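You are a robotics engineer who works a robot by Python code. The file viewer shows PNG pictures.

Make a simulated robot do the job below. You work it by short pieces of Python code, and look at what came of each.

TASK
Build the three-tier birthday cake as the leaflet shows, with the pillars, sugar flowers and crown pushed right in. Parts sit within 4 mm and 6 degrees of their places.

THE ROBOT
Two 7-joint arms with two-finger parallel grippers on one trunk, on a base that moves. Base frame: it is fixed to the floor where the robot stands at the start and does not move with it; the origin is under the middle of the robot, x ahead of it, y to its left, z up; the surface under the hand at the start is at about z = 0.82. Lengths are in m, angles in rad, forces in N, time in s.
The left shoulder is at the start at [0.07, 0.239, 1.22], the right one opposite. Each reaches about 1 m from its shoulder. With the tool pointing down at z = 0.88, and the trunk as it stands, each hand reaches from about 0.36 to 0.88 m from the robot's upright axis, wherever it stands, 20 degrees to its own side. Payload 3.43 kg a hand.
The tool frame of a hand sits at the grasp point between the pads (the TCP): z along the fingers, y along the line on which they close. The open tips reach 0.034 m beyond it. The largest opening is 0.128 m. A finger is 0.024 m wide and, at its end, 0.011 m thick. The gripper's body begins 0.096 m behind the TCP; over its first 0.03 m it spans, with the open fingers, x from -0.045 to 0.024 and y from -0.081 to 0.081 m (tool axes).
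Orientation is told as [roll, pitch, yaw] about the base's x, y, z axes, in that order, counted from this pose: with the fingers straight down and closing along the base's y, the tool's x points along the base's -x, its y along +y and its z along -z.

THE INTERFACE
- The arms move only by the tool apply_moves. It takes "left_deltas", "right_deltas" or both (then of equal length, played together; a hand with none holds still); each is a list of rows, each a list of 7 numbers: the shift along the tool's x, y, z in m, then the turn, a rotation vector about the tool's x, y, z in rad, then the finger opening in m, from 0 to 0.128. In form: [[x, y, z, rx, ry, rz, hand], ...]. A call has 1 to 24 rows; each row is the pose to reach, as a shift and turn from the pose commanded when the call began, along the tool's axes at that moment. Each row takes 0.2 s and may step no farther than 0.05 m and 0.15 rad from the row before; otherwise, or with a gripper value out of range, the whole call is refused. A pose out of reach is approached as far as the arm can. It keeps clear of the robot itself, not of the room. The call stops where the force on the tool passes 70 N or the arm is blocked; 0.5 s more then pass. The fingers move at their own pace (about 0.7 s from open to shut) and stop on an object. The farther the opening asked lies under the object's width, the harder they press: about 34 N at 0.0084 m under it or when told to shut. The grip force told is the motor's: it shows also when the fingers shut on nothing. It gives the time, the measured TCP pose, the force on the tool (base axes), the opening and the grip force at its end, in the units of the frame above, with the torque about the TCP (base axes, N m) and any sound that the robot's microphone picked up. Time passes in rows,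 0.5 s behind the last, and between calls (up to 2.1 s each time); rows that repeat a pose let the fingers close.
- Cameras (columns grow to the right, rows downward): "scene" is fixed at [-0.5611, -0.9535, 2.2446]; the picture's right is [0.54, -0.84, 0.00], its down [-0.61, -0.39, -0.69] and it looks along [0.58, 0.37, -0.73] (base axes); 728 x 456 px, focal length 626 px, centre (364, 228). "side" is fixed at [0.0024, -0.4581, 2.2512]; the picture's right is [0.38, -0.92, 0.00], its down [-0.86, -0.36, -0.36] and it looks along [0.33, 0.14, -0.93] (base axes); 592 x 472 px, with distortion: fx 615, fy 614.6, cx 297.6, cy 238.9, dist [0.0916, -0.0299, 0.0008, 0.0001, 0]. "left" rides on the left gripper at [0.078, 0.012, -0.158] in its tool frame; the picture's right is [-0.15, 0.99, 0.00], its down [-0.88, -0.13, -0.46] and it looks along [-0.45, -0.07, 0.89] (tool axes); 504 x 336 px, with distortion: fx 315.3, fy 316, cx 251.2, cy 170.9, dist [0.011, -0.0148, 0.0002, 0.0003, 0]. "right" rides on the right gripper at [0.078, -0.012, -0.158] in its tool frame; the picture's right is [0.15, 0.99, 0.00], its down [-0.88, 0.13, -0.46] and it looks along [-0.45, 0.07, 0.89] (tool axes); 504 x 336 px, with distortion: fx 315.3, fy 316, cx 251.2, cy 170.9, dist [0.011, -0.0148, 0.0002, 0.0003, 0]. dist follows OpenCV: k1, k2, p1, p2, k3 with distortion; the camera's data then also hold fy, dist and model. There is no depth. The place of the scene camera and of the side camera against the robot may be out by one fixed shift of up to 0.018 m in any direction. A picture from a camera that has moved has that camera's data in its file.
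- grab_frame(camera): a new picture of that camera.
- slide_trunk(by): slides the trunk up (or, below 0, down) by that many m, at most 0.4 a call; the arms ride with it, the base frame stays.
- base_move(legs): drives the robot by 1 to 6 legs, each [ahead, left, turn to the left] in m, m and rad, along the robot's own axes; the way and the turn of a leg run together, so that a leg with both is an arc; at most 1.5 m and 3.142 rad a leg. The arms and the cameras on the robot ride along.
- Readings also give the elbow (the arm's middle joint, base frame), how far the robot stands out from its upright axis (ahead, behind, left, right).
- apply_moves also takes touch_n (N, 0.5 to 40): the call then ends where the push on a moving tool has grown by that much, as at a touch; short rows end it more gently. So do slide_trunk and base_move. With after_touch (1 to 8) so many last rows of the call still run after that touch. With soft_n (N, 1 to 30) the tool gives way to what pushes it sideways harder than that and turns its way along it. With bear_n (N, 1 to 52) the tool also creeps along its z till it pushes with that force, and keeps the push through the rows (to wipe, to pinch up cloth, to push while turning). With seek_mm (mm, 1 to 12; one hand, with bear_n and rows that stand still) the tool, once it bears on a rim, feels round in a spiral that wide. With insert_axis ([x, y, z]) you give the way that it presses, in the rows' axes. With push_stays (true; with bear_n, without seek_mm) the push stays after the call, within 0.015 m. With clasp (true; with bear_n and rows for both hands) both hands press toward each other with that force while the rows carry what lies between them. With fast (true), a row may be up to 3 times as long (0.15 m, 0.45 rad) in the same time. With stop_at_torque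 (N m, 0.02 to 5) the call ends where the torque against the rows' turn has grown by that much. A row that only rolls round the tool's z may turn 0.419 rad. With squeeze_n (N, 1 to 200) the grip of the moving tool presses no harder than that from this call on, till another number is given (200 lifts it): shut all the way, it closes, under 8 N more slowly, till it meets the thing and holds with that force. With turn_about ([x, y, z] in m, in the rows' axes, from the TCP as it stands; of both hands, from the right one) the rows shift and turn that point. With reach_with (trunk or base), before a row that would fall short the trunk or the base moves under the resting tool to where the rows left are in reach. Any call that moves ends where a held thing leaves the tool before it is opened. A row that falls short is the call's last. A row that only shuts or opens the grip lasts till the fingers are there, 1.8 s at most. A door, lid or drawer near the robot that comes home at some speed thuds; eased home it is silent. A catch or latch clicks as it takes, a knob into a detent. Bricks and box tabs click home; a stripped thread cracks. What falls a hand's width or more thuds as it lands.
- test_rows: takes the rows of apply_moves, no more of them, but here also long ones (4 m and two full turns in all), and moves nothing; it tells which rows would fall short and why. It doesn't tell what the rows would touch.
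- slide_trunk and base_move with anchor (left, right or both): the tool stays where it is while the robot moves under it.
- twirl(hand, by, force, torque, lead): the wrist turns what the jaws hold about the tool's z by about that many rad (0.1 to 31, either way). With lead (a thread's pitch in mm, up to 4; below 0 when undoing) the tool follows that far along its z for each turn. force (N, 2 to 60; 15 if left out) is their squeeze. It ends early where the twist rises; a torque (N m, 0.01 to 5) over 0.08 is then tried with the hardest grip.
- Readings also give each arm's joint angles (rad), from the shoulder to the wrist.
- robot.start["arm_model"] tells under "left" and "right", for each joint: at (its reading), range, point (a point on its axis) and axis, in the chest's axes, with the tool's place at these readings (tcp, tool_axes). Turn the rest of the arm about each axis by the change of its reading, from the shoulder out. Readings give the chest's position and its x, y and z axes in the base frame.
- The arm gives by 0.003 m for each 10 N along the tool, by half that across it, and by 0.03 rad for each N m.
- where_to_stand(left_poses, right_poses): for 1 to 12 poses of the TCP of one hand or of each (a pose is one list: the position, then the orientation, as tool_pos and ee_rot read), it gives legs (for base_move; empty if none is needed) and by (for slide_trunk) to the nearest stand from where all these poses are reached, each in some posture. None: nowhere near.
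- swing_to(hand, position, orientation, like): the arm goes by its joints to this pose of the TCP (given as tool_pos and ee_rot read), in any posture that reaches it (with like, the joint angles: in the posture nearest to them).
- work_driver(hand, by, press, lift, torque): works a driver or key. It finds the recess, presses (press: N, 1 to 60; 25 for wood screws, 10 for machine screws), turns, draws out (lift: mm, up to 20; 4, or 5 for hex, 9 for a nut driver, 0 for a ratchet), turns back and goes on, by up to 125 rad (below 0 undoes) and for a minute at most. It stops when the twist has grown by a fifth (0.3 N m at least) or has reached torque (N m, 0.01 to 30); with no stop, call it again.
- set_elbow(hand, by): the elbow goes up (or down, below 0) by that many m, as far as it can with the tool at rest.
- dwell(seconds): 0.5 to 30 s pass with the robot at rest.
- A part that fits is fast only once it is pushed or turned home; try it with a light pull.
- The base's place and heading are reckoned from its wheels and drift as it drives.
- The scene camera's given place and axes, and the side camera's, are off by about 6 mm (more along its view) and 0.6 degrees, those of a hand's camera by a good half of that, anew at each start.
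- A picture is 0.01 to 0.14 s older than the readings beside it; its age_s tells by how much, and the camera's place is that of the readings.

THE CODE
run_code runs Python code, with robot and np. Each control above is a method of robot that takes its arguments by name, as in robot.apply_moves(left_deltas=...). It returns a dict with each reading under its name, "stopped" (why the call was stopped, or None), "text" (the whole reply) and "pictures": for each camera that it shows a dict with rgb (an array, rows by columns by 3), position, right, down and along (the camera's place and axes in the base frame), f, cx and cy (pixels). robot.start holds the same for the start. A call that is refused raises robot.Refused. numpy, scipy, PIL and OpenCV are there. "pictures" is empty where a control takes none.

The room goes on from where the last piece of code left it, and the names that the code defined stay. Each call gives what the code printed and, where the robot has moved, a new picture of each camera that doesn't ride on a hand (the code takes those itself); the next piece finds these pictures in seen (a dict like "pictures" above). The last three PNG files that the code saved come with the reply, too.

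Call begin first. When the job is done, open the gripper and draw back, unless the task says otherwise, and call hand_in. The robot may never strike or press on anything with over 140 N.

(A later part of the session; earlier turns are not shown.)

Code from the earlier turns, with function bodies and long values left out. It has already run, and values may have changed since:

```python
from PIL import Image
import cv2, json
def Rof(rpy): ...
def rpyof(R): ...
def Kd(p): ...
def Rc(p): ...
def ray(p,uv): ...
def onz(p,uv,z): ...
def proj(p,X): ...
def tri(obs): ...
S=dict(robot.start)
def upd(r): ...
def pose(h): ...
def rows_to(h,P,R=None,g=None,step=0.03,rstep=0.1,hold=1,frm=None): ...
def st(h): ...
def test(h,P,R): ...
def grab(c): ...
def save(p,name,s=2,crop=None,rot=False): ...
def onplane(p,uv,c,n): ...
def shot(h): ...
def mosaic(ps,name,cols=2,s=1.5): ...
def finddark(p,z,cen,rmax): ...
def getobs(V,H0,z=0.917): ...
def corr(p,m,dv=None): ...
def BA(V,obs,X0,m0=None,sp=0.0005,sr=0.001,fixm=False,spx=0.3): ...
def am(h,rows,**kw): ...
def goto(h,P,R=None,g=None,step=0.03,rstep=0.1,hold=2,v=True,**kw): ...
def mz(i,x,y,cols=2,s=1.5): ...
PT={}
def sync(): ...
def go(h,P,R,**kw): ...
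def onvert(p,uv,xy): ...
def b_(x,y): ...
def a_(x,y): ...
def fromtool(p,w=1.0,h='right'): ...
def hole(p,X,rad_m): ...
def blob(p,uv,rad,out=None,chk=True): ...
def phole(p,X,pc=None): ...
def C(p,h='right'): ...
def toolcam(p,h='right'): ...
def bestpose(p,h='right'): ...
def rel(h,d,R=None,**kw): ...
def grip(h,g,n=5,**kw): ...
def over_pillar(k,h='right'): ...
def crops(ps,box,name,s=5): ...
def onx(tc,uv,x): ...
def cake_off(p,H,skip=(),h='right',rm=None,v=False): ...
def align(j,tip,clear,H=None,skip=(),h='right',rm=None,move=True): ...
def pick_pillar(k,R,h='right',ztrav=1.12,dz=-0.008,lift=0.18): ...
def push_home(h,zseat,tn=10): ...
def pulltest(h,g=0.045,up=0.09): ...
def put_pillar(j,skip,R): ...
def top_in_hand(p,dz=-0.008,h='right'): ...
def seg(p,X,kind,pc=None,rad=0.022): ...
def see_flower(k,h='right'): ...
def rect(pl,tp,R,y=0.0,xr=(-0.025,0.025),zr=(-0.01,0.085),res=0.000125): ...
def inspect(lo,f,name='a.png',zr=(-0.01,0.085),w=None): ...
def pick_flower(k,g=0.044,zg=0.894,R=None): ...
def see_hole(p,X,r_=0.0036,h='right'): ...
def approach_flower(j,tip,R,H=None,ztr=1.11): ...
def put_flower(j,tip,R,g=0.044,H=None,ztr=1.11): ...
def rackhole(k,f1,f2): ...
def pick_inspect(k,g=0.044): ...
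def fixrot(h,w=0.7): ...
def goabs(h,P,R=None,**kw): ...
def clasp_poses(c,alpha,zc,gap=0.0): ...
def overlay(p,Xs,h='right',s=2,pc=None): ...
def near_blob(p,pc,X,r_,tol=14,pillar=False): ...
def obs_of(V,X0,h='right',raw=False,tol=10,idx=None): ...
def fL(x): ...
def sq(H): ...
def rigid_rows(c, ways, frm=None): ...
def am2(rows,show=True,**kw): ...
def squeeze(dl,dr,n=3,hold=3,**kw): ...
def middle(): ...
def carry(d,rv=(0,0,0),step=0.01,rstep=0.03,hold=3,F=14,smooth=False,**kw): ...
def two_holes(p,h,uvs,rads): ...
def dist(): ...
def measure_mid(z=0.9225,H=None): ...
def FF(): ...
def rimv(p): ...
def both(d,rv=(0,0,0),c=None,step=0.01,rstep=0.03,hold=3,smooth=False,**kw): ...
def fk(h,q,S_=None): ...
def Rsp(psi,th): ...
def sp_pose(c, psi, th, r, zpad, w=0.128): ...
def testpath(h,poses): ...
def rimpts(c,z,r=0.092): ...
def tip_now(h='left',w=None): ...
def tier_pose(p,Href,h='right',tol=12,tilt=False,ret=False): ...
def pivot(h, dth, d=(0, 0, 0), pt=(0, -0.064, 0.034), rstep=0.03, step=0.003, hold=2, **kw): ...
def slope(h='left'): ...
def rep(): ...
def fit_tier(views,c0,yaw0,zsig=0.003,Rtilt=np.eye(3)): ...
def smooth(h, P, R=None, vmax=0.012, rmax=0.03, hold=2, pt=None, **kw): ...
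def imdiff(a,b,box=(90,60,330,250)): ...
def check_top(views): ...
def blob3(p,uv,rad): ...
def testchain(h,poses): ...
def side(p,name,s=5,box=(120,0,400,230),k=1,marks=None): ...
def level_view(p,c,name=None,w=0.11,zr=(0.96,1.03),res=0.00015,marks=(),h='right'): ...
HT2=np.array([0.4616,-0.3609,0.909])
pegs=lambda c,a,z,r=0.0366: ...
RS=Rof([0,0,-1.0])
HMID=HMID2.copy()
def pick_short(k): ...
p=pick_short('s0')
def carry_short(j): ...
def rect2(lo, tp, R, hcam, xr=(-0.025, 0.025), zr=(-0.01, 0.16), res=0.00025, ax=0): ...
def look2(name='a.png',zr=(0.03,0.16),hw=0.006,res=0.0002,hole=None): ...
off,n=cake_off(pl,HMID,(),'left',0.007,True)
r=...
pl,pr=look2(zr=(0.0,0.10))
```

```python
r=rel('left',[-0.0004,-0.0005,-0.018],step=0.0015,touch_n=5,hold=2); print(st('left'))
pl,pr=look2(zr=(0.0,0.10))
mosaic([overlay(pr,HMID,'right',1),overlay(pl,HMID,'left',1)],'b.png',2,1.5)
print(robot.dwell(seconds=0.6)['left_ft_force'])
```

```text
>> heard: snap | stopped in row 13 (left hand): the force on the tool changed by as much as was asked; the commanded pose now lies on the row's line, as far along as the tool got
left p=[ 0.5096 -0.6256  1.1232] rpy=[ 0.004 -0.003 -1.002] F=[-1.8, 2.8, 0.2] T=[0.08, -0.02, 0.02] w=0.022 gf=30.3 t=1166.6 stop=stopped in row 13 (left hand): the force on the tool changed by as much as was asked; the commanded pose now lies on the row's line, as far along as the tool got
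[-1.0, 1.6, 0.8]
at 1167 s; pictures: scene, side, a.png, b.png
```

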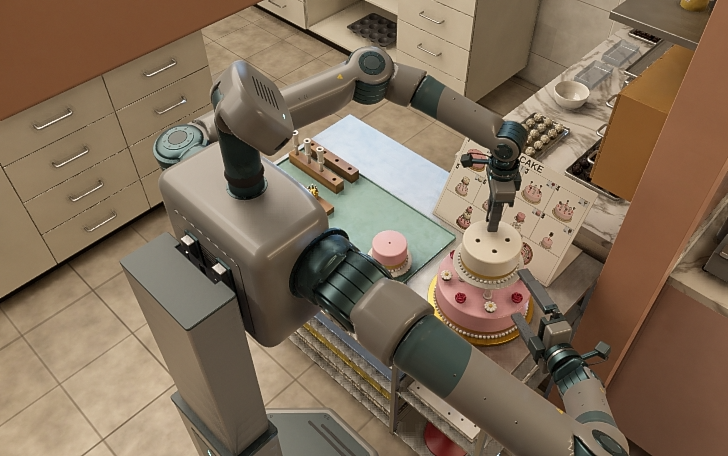

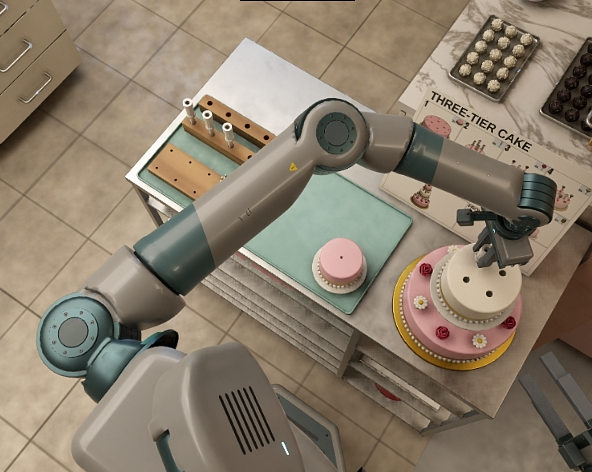

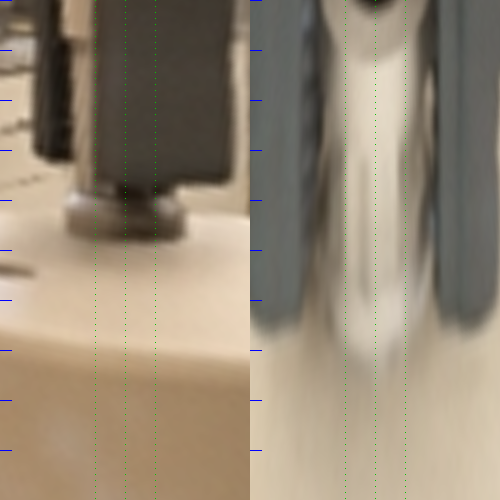

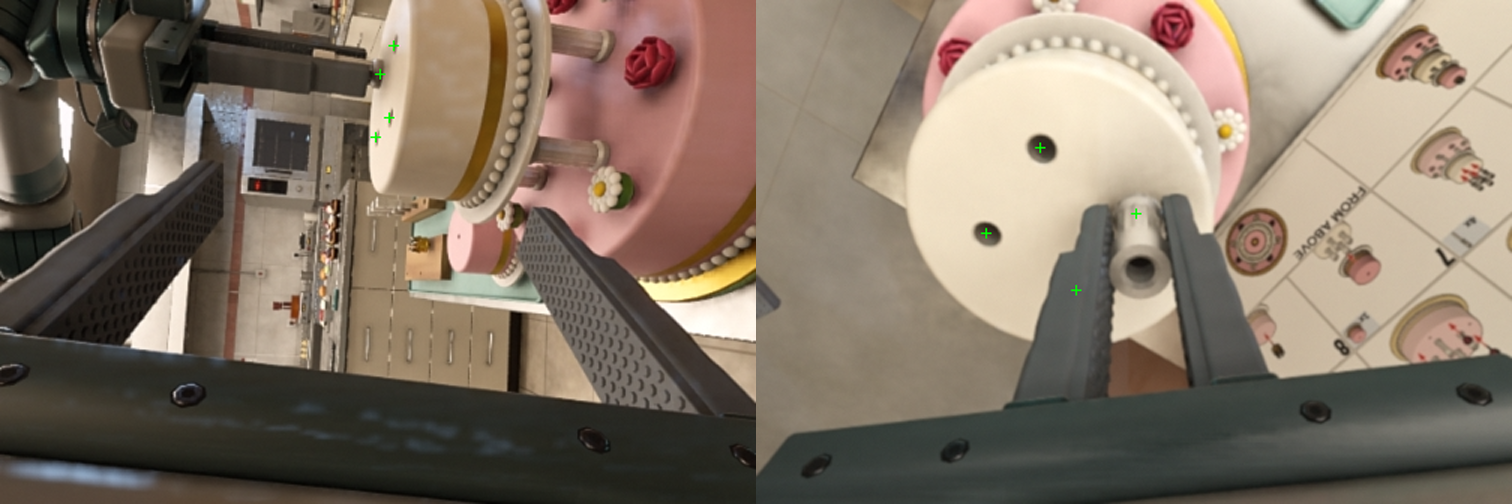

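```python
def release_short():
    h='left'; grip(h,0.048,n=5); print(st(h)[:150])
    rel(h,[0,0,0.06],step=0.012,hold=1); p0=pose(h)[0]; goabs(h,np.r_[p0[:2],1.23],step=0.03)
    return shot(h),shot('right')
def to_rack(k):
    h='left'
    goabs(h,np.array([0.52,-0.48,1.24]),step=0.04)
    goabs(h,np.array([0.56,-0.30,1.20]),step=0.04)
    goabs(h,np.r_[PT[k][:2],1.12],RS,step=0.04)
pl,pr=release_short()
mosaic([overlay(pr,HMID,'right',1),overlay(pl,HMID,'left',1)],'c.png',2,1.5)
to_rack('s1'); p=pick_short('s1'); carry_short(2)
pl,pr=look2()
off,n=cake_off(pl,HMID,(1,2),'left',0.007,True); print(off,n, bestpose(pl,'left')[0]-HMID[2])
mosaic([overlay(pr,HMID,'right',1),overlay(pl,HMID,'left',1)],'b.png',2,1.5)
```

```text
left p=[ 0.5098 -0.626   1.123 ] rpy=[ 0.004  0.001 -1.005] F=[0.2, -0.6, -0.3] T=[-0.02, 0.0, 0.05] w=0.0482 gf=0.1 t=1168.5 stop=None
s1 dia 0.0109 seen [0.6468 0.0119 0.9563] d mm [ -1.9   1.7 -51.8]
s1 dia 0.0107 seen [0.6473 0.0113 0.9563] d mm [-0.3 -0.1  7.7]
left p=[0.6487 0.0137 0.9477] rpy=[-0.002 -0.006 -0.995] F=[-0.1, -0.3, 0.2] T=[-0.03, -0.01, 0.02] w=0.0222 gf=29.7 t=1185.4 stop=None
top in hand [ 0.0002  0.0004 -0.008 ]
0 [ 0.4 -0.8  0. ]
3 [ 0.3 -0.5  0. ]
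[ 0.0003 -0.0006  0.    ] 2 [ 0.0005 -0.0012  0.1423]
at 1198 s; pictures: scene, side, c.png, a.png, b.png
```

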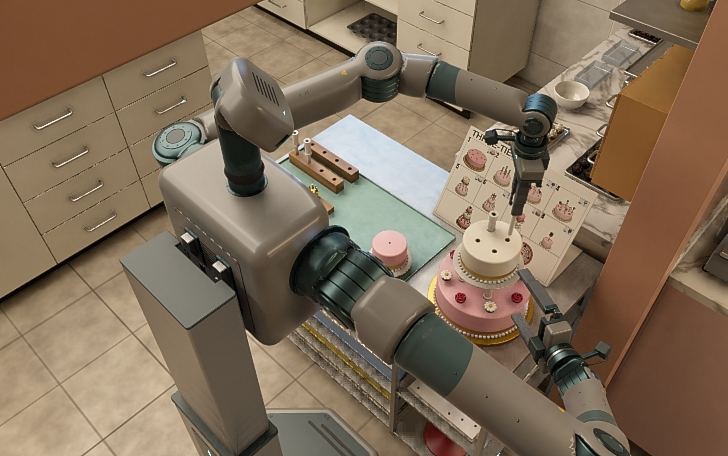

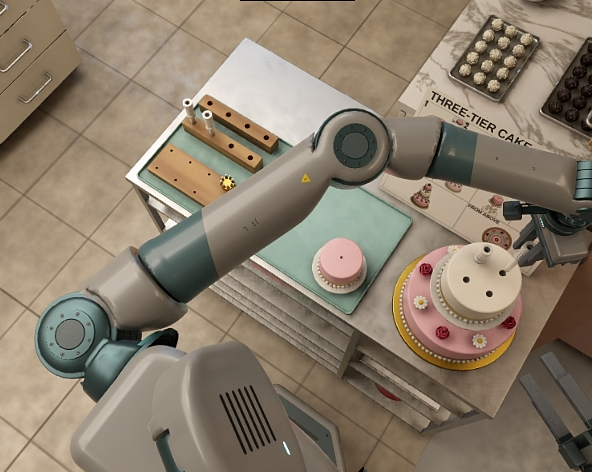

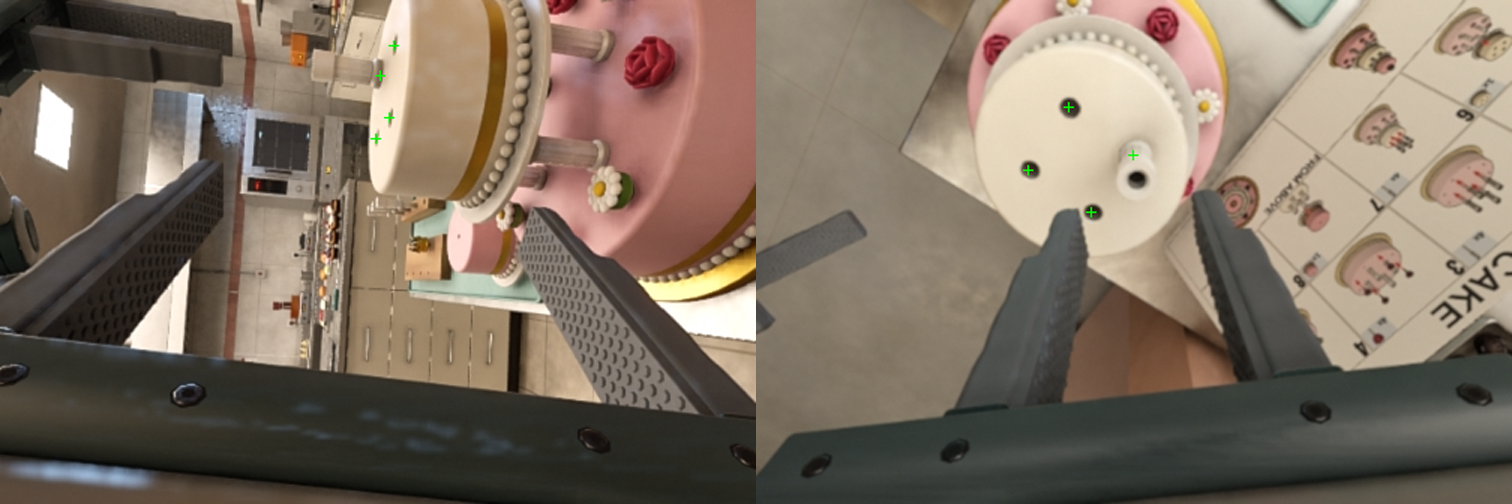

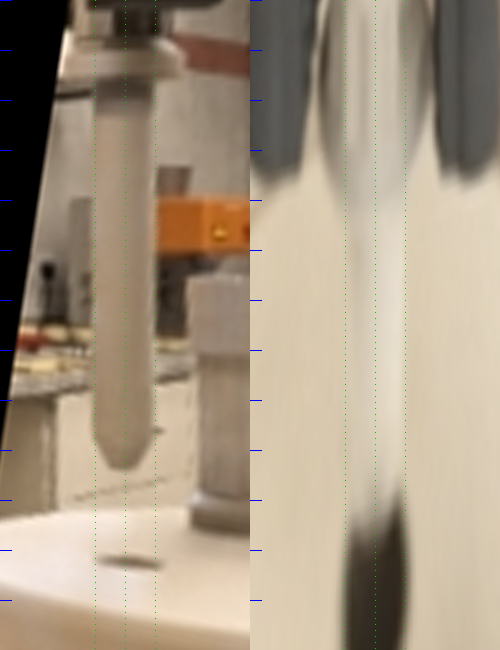

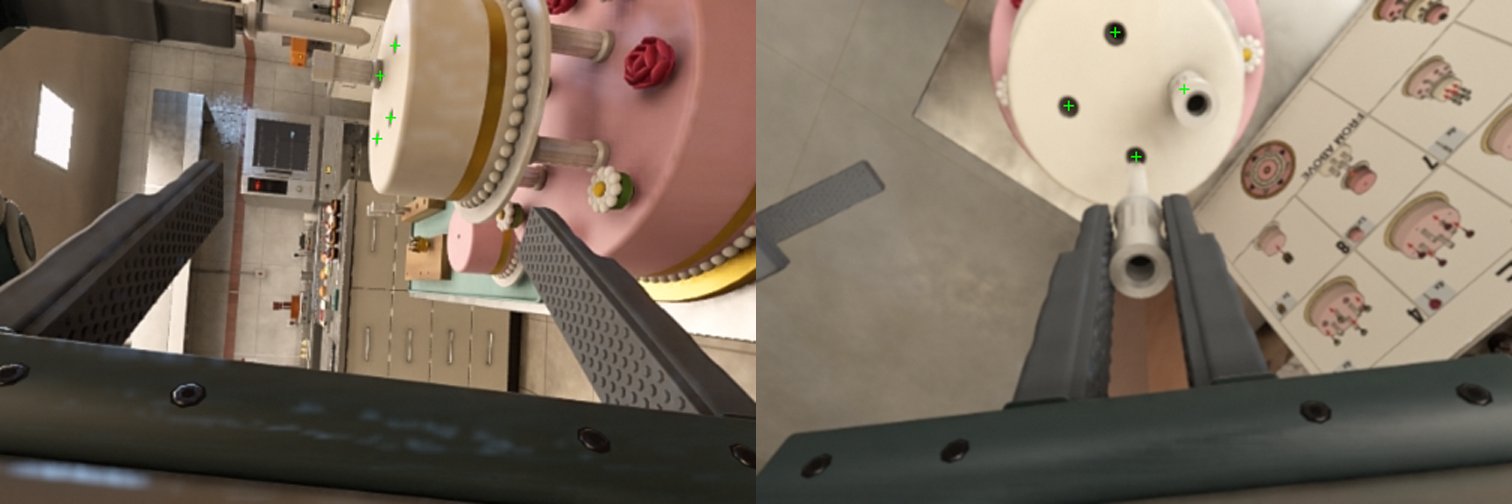

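```python
def insert_short(dxy):
    h='left'
    rel(h,[dxy[0],dxy[1],-0.01],step=0.004,hold=2)
    r=rel(h,[0,0,-0.03],step=0.004,touch_n=3,hold=2); print(st(h)[:150])
    if r['stopped']: return False
    z=pose(h)[0][2]
    r=rel(h,[0,0,1.133-z],step=0.004,touch_n=3,hold=2); print(st(h)[:150])
    if r['stopped']: return False
    r=rel(h,[0,0,-0.014],step=0.0015,touch_n=5,hold=2); print(st(h)[:150])
    return 'snap' in r['text']
ok=insert_short((-0.0004,0.001)); print(ok)
pl,pr=look2(zr=(0.0,0.10))
mosaic([overlay(pr,HMID,'right',1),overlay(pl,HMID,'left',1)],'b.png',2,1.5)
```

```text
left p=[ 0.4967 -0.6749  1.1803] rpy=[ 0.001 -0.005 -1.005] F=[0.0, 0.3, -0.4] T=[0.04, -0.01, -0.02] w=0.0222 gf=29.6 t=1201.1 stop=None
left p=[ 0.498  -0.6741  1.1328] rpy=[ 0.001 -0.005 -1.005] F=[-0.1, -0.3, -0.6] T=[0.01, -0.01, -0.02] w=0.0222 gf=29.2 t=1204.1 stop=None
  >> heard: snap | stopped in row 9 (left hand): the force on the tool changed by as much as was asked; the commanded pose now lies on the row's line, as far along as the tool got
left p=[ 0.4987 -0.676   1.1241] rpy=[ 0.    -0.007 -1.003] F=[1.7, -3.0, 0.8] T=[0.0, -0.04, 0.05] w=0.0222 gf=29.1 t=1206.4 stop=stopped in row 9 (l
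True
at 1206 s; pictures: scene, side, a.png, b.png
```

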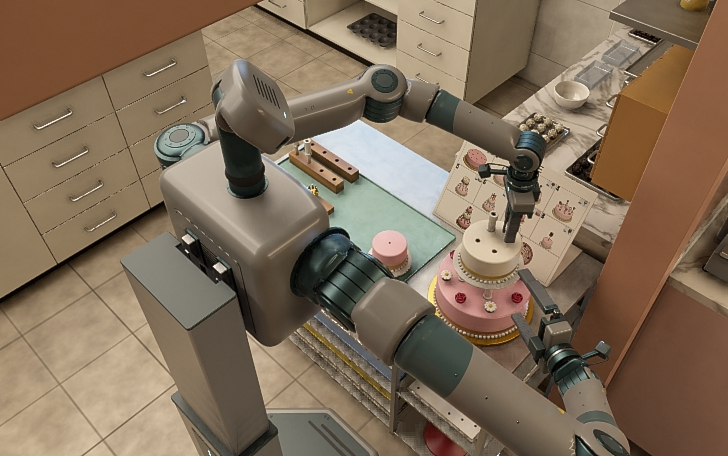

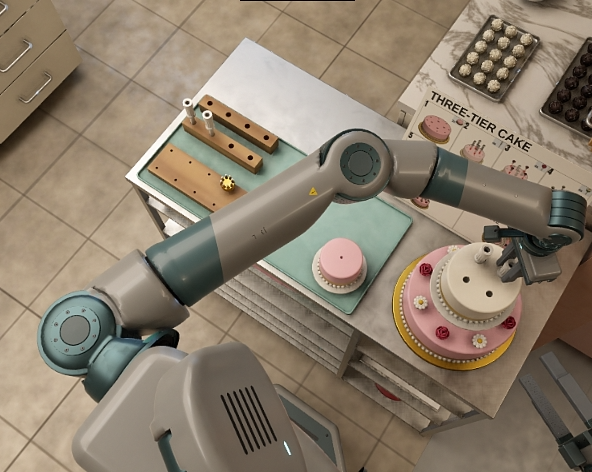

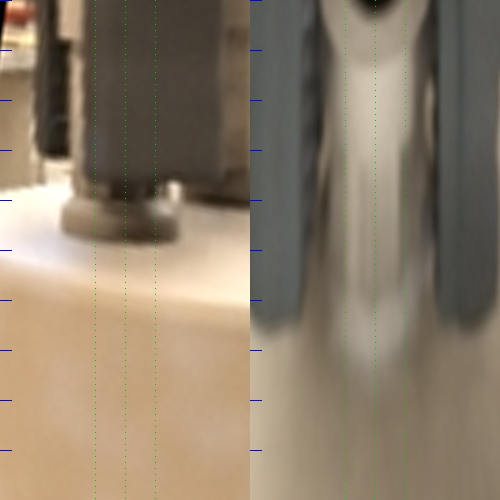

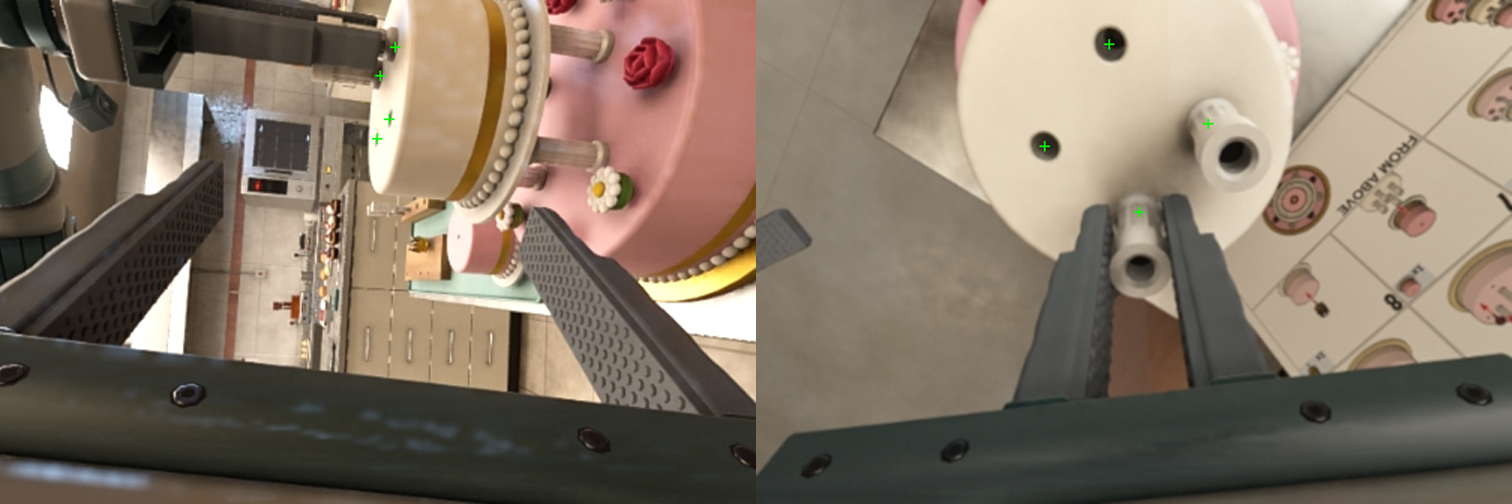

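```python
pl,pr=release_short()
mosaic([overlay(pr,HMID,'right',1),overlay(pl,HMID,'left',1)],'c.png',2,1.5)
to_rack('s2'); p=pick_short('s2'); carry_short(0)
pl,pr=look2()
off,n=cake_off(pl,HMID,(1,2,0),'left',0.007,True); print(off,n, bestpose(pl,'left')[0]-HMID[0])
mosaic([overlay(pr,HMID,'right',1),overlay(pl,HMID,'left',1)],'b.png',2,1.5)
```

```text
left p=[ 0.4984 -0.6743  1.1238] rpy=[ 0.001 -0.006 -1.002] F=[-0.8, 1.3, -0.6] T=[0.02, 0.01, -0.04] w=0.0477 gf=0.0 t=1208.2 stop=None
s2 dia 0.0112 seen [0.6602 0.0705 0.9566] d mm [ -2.8   1.8 -49.4]
s2 dia 0.0107 seen [0.6599 0.0713 0.9566] d mm [ 0.7 -0.9  7.8]
left p=[0.659  0.0708 0.9491] rpy=[ 0.002  0.005 -0.997] F=[0.1, -0.8, -1.0] T=[0.02, -0.02, 0.02] w=0.0222 gf=29.5 t=1226.3 stop=None
top in hand [ 0.0001  0.0005 -0.008 ]
[0. 0. 0.] 0 [-0.0012  0.0006  0.1427]
at 1240 s; pictures: scene, side, c.png, a.png, b.png
```

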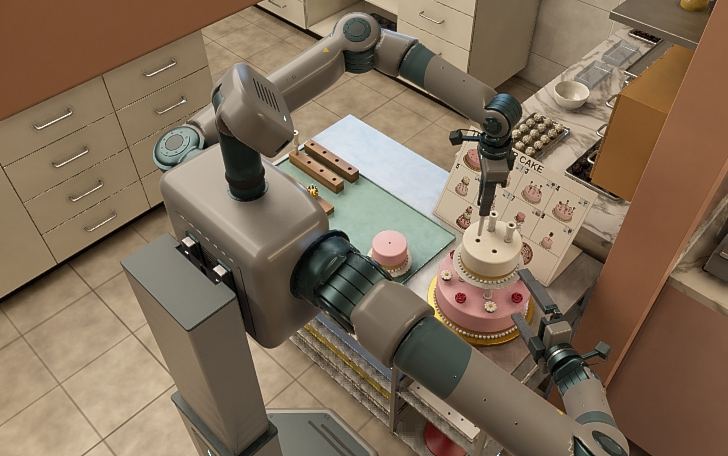

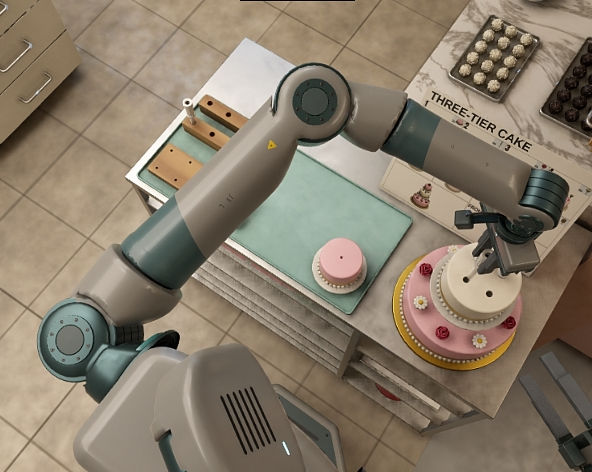

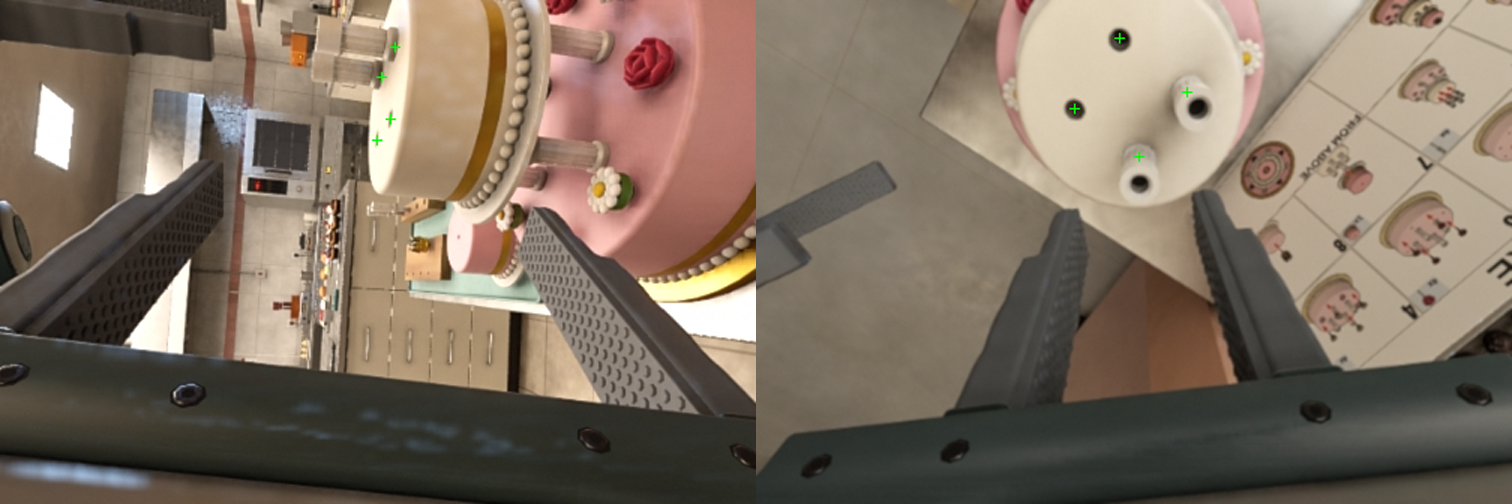

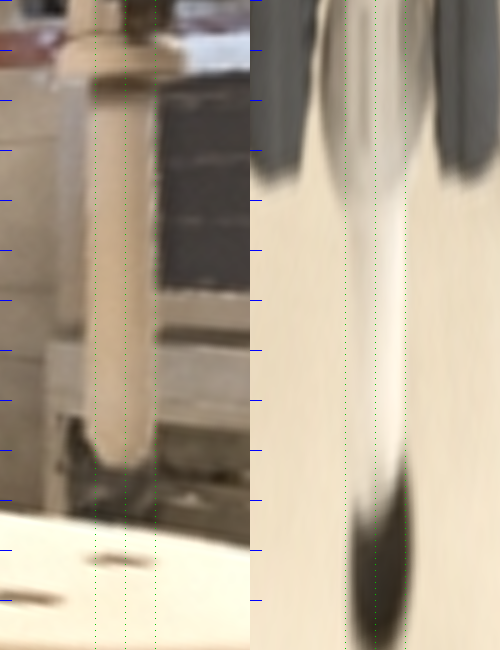

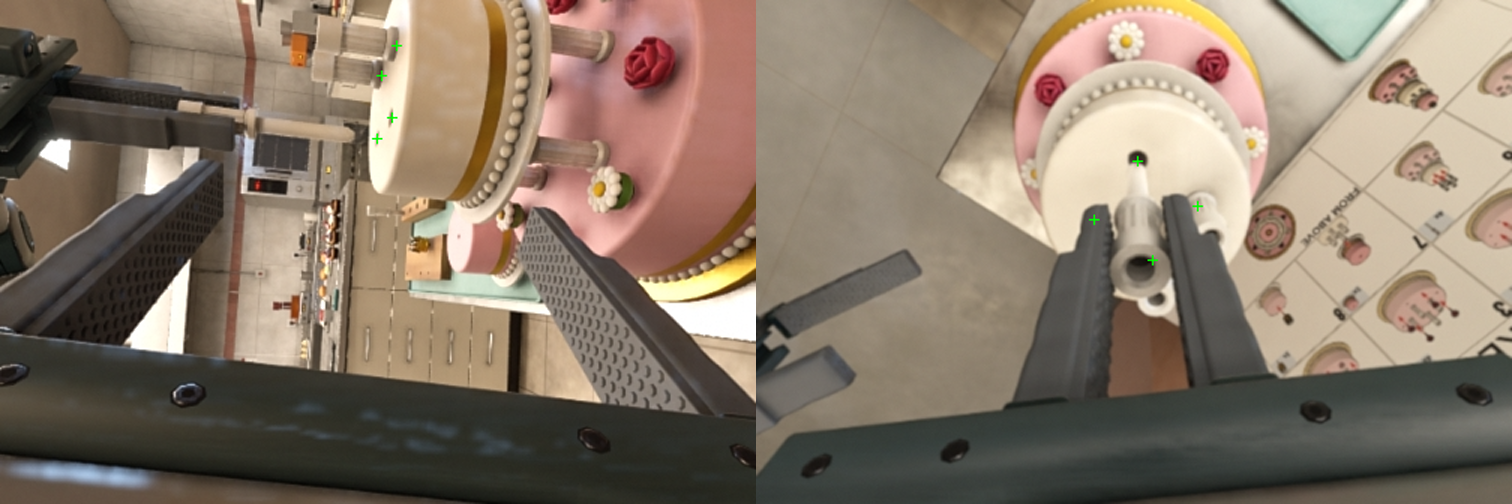

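```python
ok=insert_short((0.0009,0.0004)); print(ok)
pl,pr=look2('c.png',zr=(0.0,0.10))
if ok:
    pl,pr=release_short()
    to_rack('s3'); p=pick_short('s3'); carry_short(3)
    pl,pr=look2(); print(bestpose(pl,'left')[0]-HMID[3])
mosaic([overlay(pr,HMID,'right',1),overlay(pl,HMID,'left',1)],'b.png',2,1.5)
```

```text
left p=[ 0.456  -0.6142  1.1801] rpy=[ 0.003  0.003 -0.997] F=[0.1, 0.4, 0.6] T=[0.1, -0.06, -0.02] w=0.0222 gf=29.2 t=1243.0 stop=None
left p=[ 0.4566 -0.6151  1.134 ] rpy=[ 0.003  0.001 -0.997] F=[2.0, 0.9, 0.6] T=[0.01, -0.07, -0.01] w=0.0222 gf=28.6 t=1246.0 stop=None
  >> heard: snap | stopped in row 9 (left hand): the force on the tool changed by as much as was asked; the commanded pose now lies on the row's line, as far along as the tool got
left p=[ 0.4581 -0.6141  1.1252] rpy=[ 0.    -0.002 -0.995] F=[0.7, 4.0, 0.9] T=[-0.14, 0.01, 0.0] w=0.0222 gf=29.3 t=1248.3 stop=stopped in row 9 (le
True
left p=[ 0.4562 -0.6159  1.1252] rpy=[-0.001  0.    -1.005] F=[0.7, 0.3, 0.9] T=[-0.01, 0.02, 0.0] w=0.0479 gf=0.0 t=1249.7 stop=None
s3 dia 0.0109 seen [0.6712 0.1297 0.9564] d mm [ -1.9   2.7 -50.6]
s3 dia 0.011 seen [0.6711 0.1292 0.9564] d mm [-1.5  0.   8.2]
left p=[0.6701 0.1288 0.9483] rpy=[-0.002  0.    -1.   ] F=[-0.3, -0.5, 0.3] T=[0.07, 0.01, 0.0] w=0.0222 gf=29.6 t=1266.4 stop=None
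top in hand [ 0.0001  0.0004 -0.008 ]
[0.0002 0.0008 0.1439]
at 1282 s; pictures: scene, side, c.png, a.png, b.png
```

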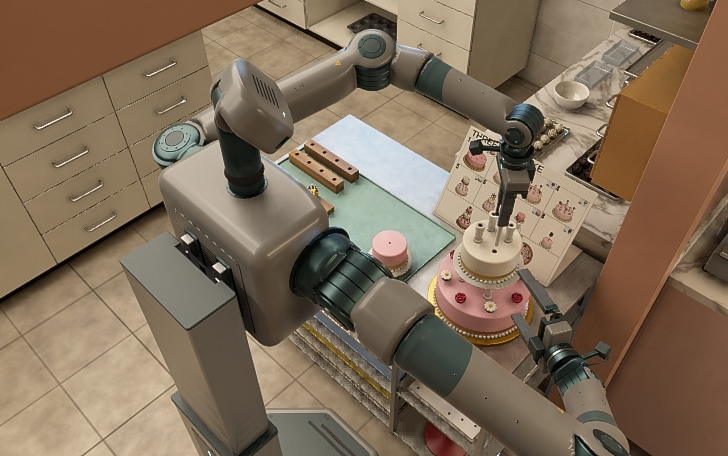

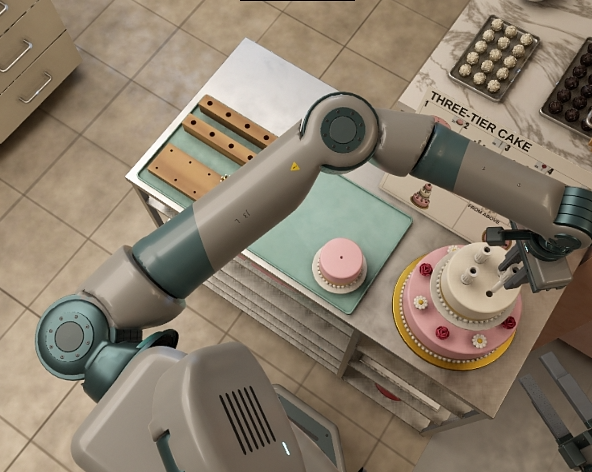

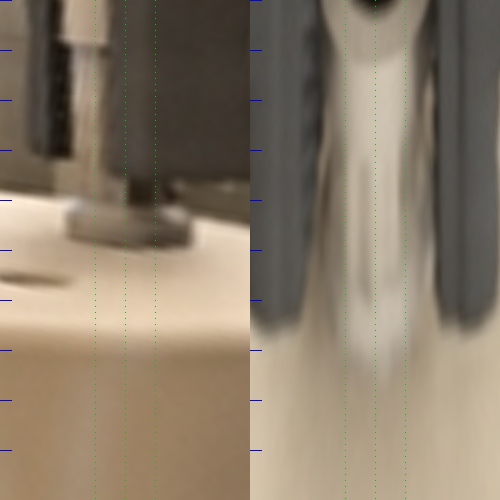

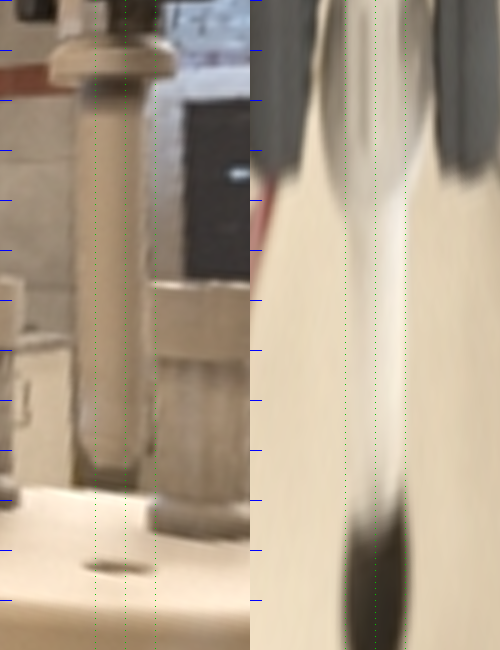

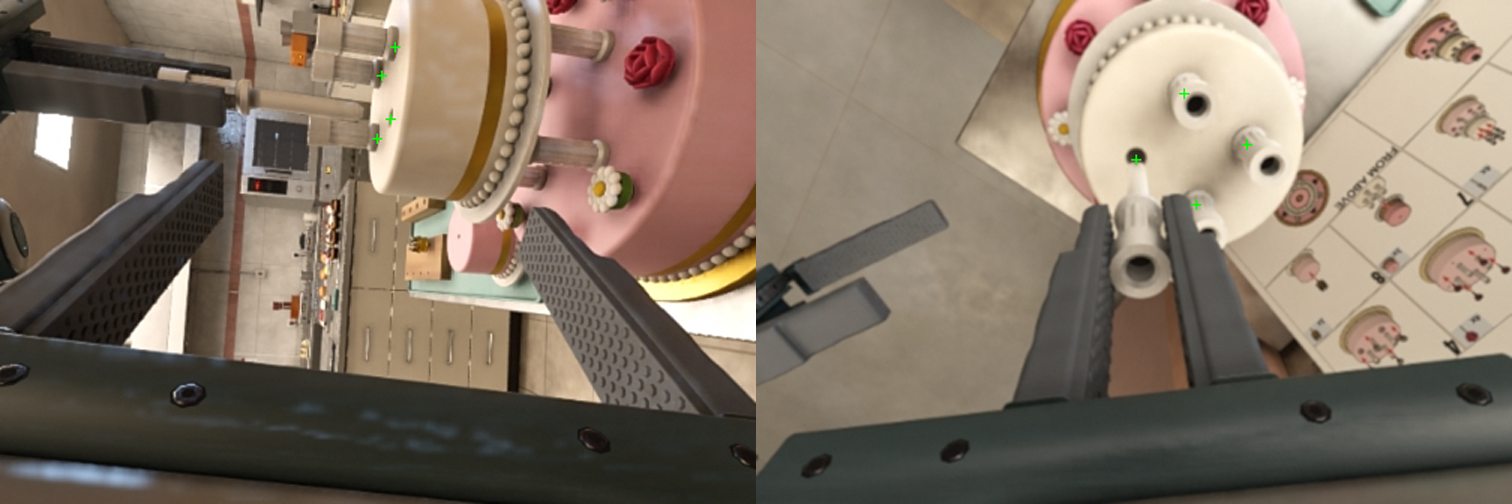

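```python
ok=insert_short((-0.0004,0.0008)); print(ok)
pl,pr=look2('c.png',zr=(0.0,0.10))
if ok:
    pl,pr=release_short()
mosaic([overlay(pr,HMID,'right',1),overlay(pl,HMID,'left',1)],'b.png',2,1.5)
```

```text
left p=[ 0.4478 -0.6644  1.1809] rpy=[ 0.003  0.002 -1.001] F=[1.0, 1.0, 0.3] T=[0.06, -0.07, 0.03] w=0.0222 gf=29.6 t=1285.3 stop=None
left p=[ 0.4458 -0.6649  1.1357] rpy=[ 0.005  0.002 -1.001] F=[0.9, 1.7, 0.5] T=[0.04, -0.14, -0.02] w=0.0222 gf=29.6 t=1288.3 stop=None
  >> heard: snap | stopped in row 9 (left hand): the force on the tool changed by as much as was asked; the commanded pose now lies on the row's line, as far along as the tool got
left p=[ 0.4461 -0.6648  1.1244] rpy=[ 0.    -0.002 -1.001] F=[-0.3, -0.7, 1.1] T=[-0.05, -0.11, -0.06] w=0.0222 gf=29.7 t=1290.7 stop=stopped in row 
True
left p=[ 0.4461 -0.6647  1.1242] rpy=[ 0.     0.    -1.001] F=[0.4, 0.4, 0.0] T=[-0.03, 0.02, 0.02] w=0.0483 gf=0.1 t=1292.0 stop=None
at 1295 s; pictures: scene, side, c.png, b.png
```

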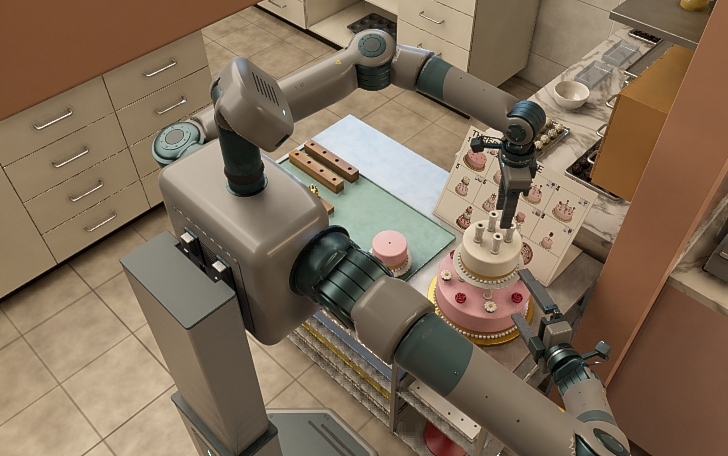

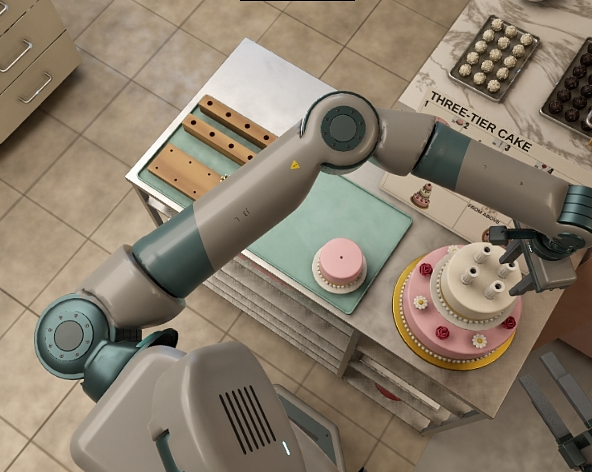

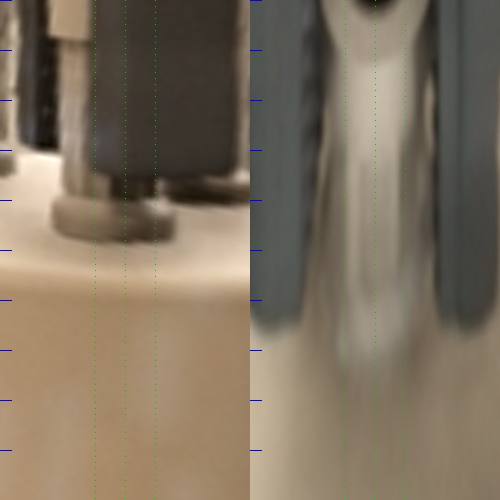

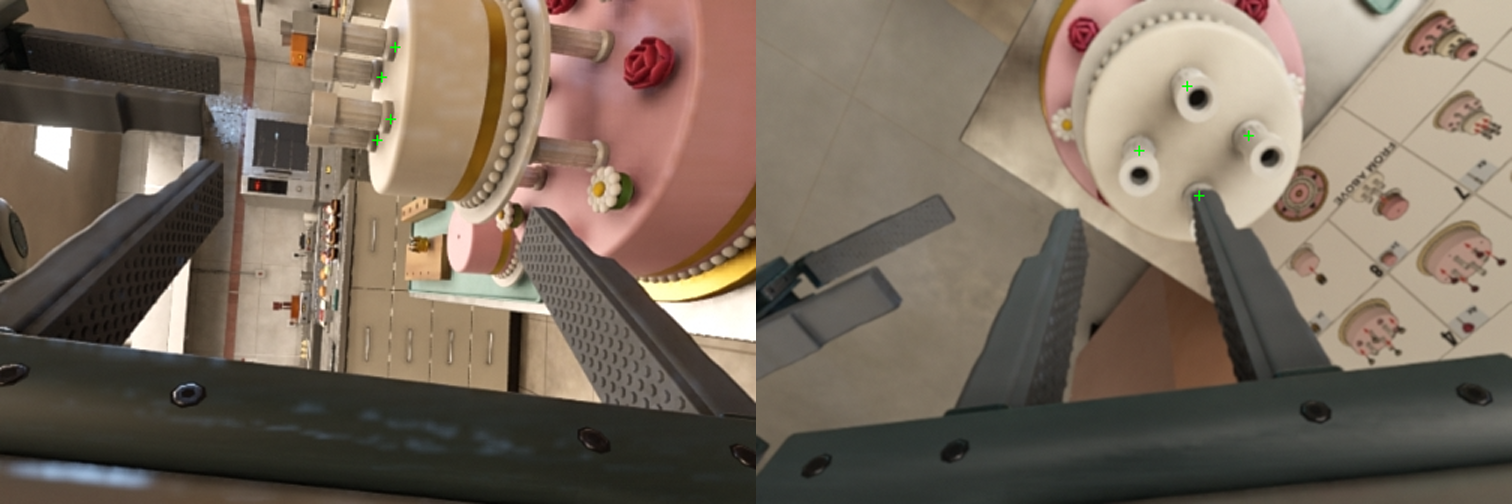

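```python
cm=HMID.mean(0); STOP=HMID.copy(); STOP[:,2]=1.1315
shots=[]
for (dx,dy,z,yaw) in [(0.01,-0.015,1.22,-1.0),(0.03,0.01,1.20,-1.0),(-0.015,-0.025,1.20,-1.0),(0,-0.02,1.21,-1.6),(0.0,-0.0,1.27,-1.6)]:
    goabs('left',np.r_[cm[0]+dx,cm[1]+dy,z],Rof([0,0,yaw]),g=0.128,step=0.02); shots.append(shot('left'))
res=[]
for j in range(4):
    obs=[]
    for p in shots:
        pc=C(p,'left'); uv=near_blob(p,pc,STOP[j],0.0055,tol=8,pillar=True)
        if uv is not None: obs.append((pc,uv))
    X,e=tri(obs); print(j,X,e, np.round((np.mean([onz(pc,uv,1.1315) for pc,uv in obs],0)-STOP[j])*1000,1)); res.append(X)
mosaic([overlay(p,STOP,'left',1) for p in shots[:4]],'a.png',2,1.5)
```

```text
0 [ 0.4586 -0.6148  1.1292] [0.4, 1.5, 1.6, 0.9, 0.7] [0.7 0.6 0. ]
1 [ 0.5102 -0.6262  1.1295] [0.3, 1.2, 1.5, 0.8, 0.4] [0.8 0.7 0. ]
2 [ 0.499  -0.6774  1.1289] [0.3, 1.0, 1.4, 0.8, 0.3] [ 0.  -0.3  0. ]
3 [ 0.4474 -0.6662  1.1287] [0.4, 1.0, 1.6, 1.0, 0.3] [-0.  -0.5  0. ]
at 1302 s; pictures: scene, side, a.png
```

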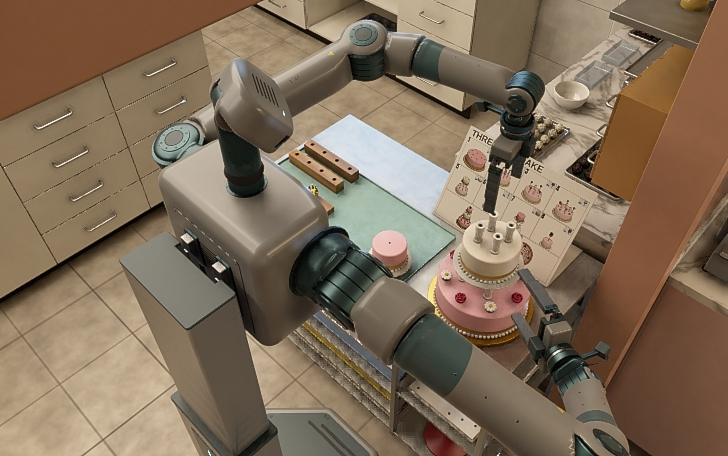

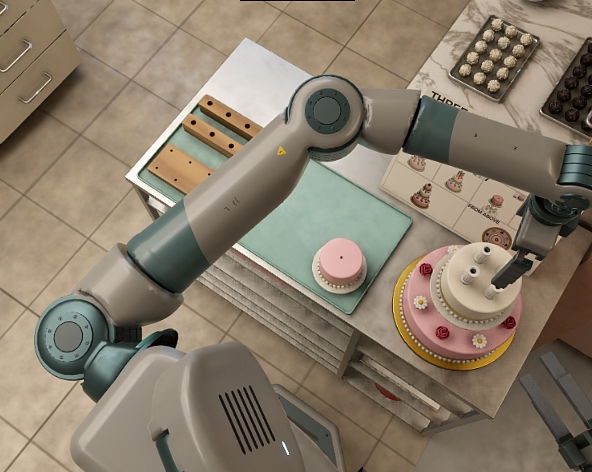

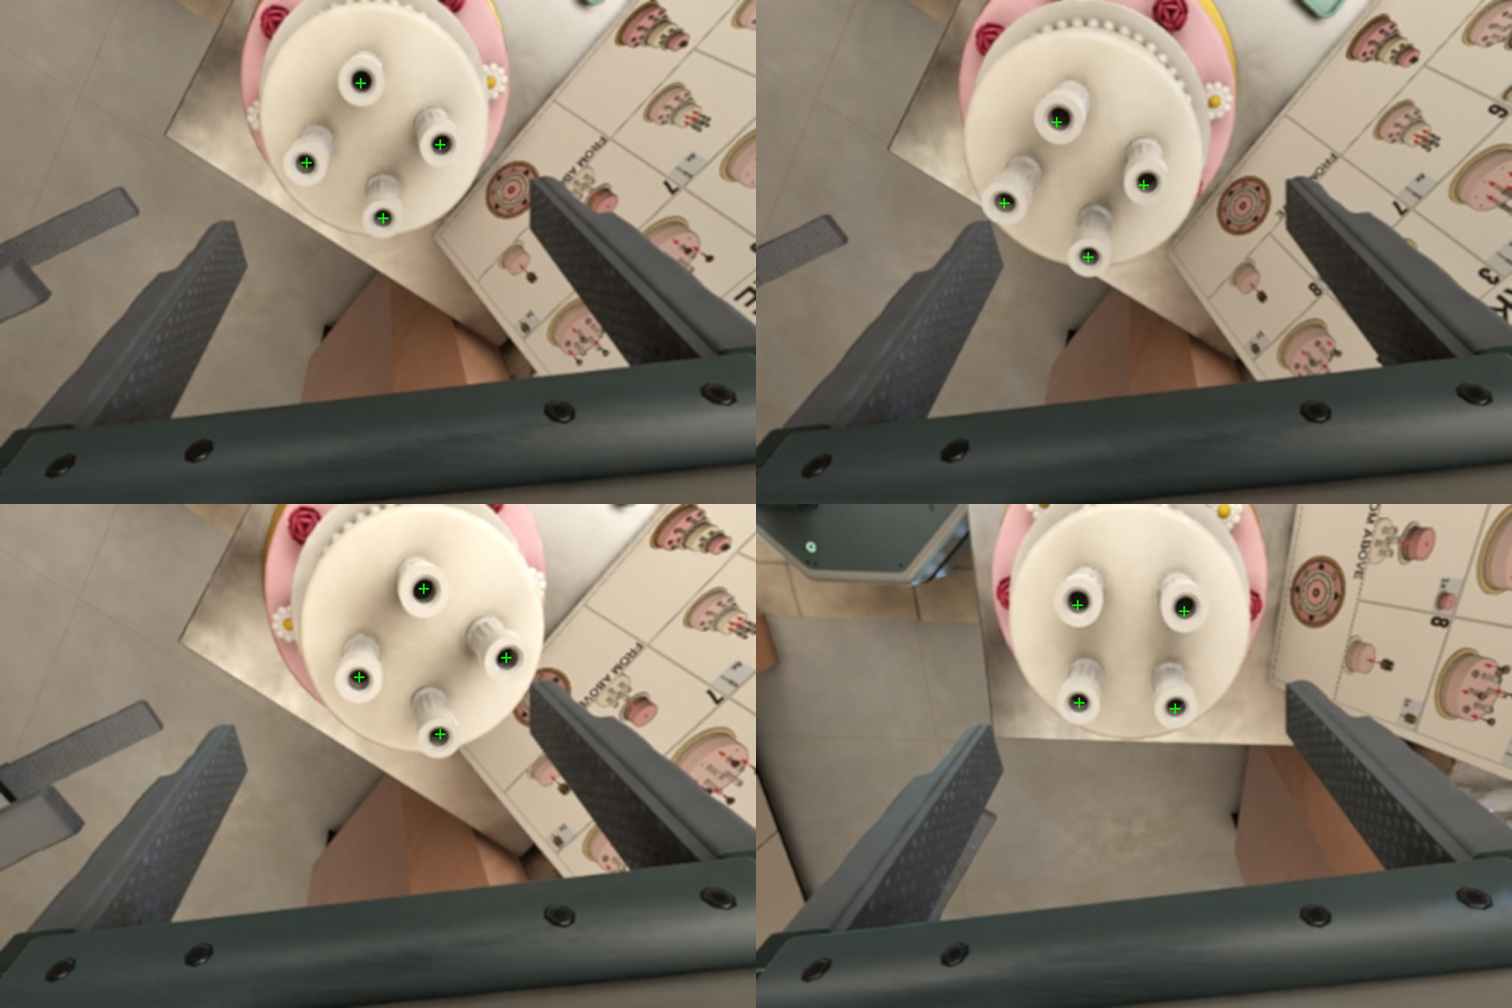

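```python
STOP=np.array([[0.4587,-0.6144,1.1315],[0.5098,-0.6258,1.1315],[0.4986,-0.6764,1.1315],[0.4477,-0.6652,1.1315]])
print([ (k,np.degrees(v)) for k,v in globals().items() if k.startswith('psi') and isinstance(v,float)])
print(HT2)
print({k:S[k] for k in S if 'joint' in k or 'elbow' in k or 'chest' in k})
am_=robot.start['arm_model']['left']; print(am_)
goabs('left',np.array([0.47,-0.50,1.27]),step=0.04)
goabs('left',np.array([0.46,-0.39,1.08]),step=0.04)
p1=shot('left')
goabs('left',np.array([0.47,-0.37,1.00]),step=0.03)
p2=shot('left')
mosaic([p1,p2],'a.png',2,1.5)
```

```text
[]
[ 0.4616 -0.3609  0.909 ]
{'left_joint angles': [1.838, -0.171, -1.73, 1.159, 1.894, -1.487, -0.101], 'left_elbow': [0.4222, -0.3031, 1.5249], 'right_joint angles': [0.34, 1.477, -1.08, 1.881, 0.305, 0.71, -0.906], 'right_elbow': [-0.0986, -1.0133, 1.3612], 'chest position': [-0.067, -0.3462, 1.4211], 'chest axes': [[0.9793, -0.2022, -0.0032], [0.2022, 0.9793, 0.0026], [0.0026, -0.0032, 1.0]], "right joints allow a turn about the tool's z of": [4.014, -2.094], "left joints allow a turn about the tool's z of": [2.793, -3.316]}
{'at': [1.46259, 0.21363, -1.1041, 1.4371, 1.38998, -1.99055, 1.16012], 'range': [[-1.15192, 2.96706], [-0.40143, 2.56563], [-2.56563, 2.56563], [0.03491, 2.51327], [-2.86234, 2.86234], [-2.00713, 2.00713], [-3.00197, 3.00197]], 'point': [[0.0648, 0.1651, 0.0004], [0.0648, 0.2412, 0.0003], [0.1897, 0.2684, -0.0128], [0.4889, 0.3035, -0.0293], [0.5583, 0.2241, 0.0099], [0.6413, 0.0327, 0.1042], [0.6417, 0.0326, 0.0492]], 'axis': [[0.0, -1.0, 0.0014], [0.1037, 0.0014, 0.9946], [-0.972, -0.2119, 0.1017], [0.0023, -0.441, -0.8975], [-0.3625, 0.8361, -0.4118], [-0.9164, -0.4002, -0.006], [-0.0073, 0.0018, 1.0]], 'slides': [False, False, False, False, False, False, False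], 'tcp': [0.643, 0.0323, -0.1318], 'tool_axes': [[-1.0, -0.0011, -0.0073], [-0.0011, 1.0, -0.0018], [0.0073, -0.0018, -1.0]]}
at 1308 s; pictures: scene, side, a.png
```

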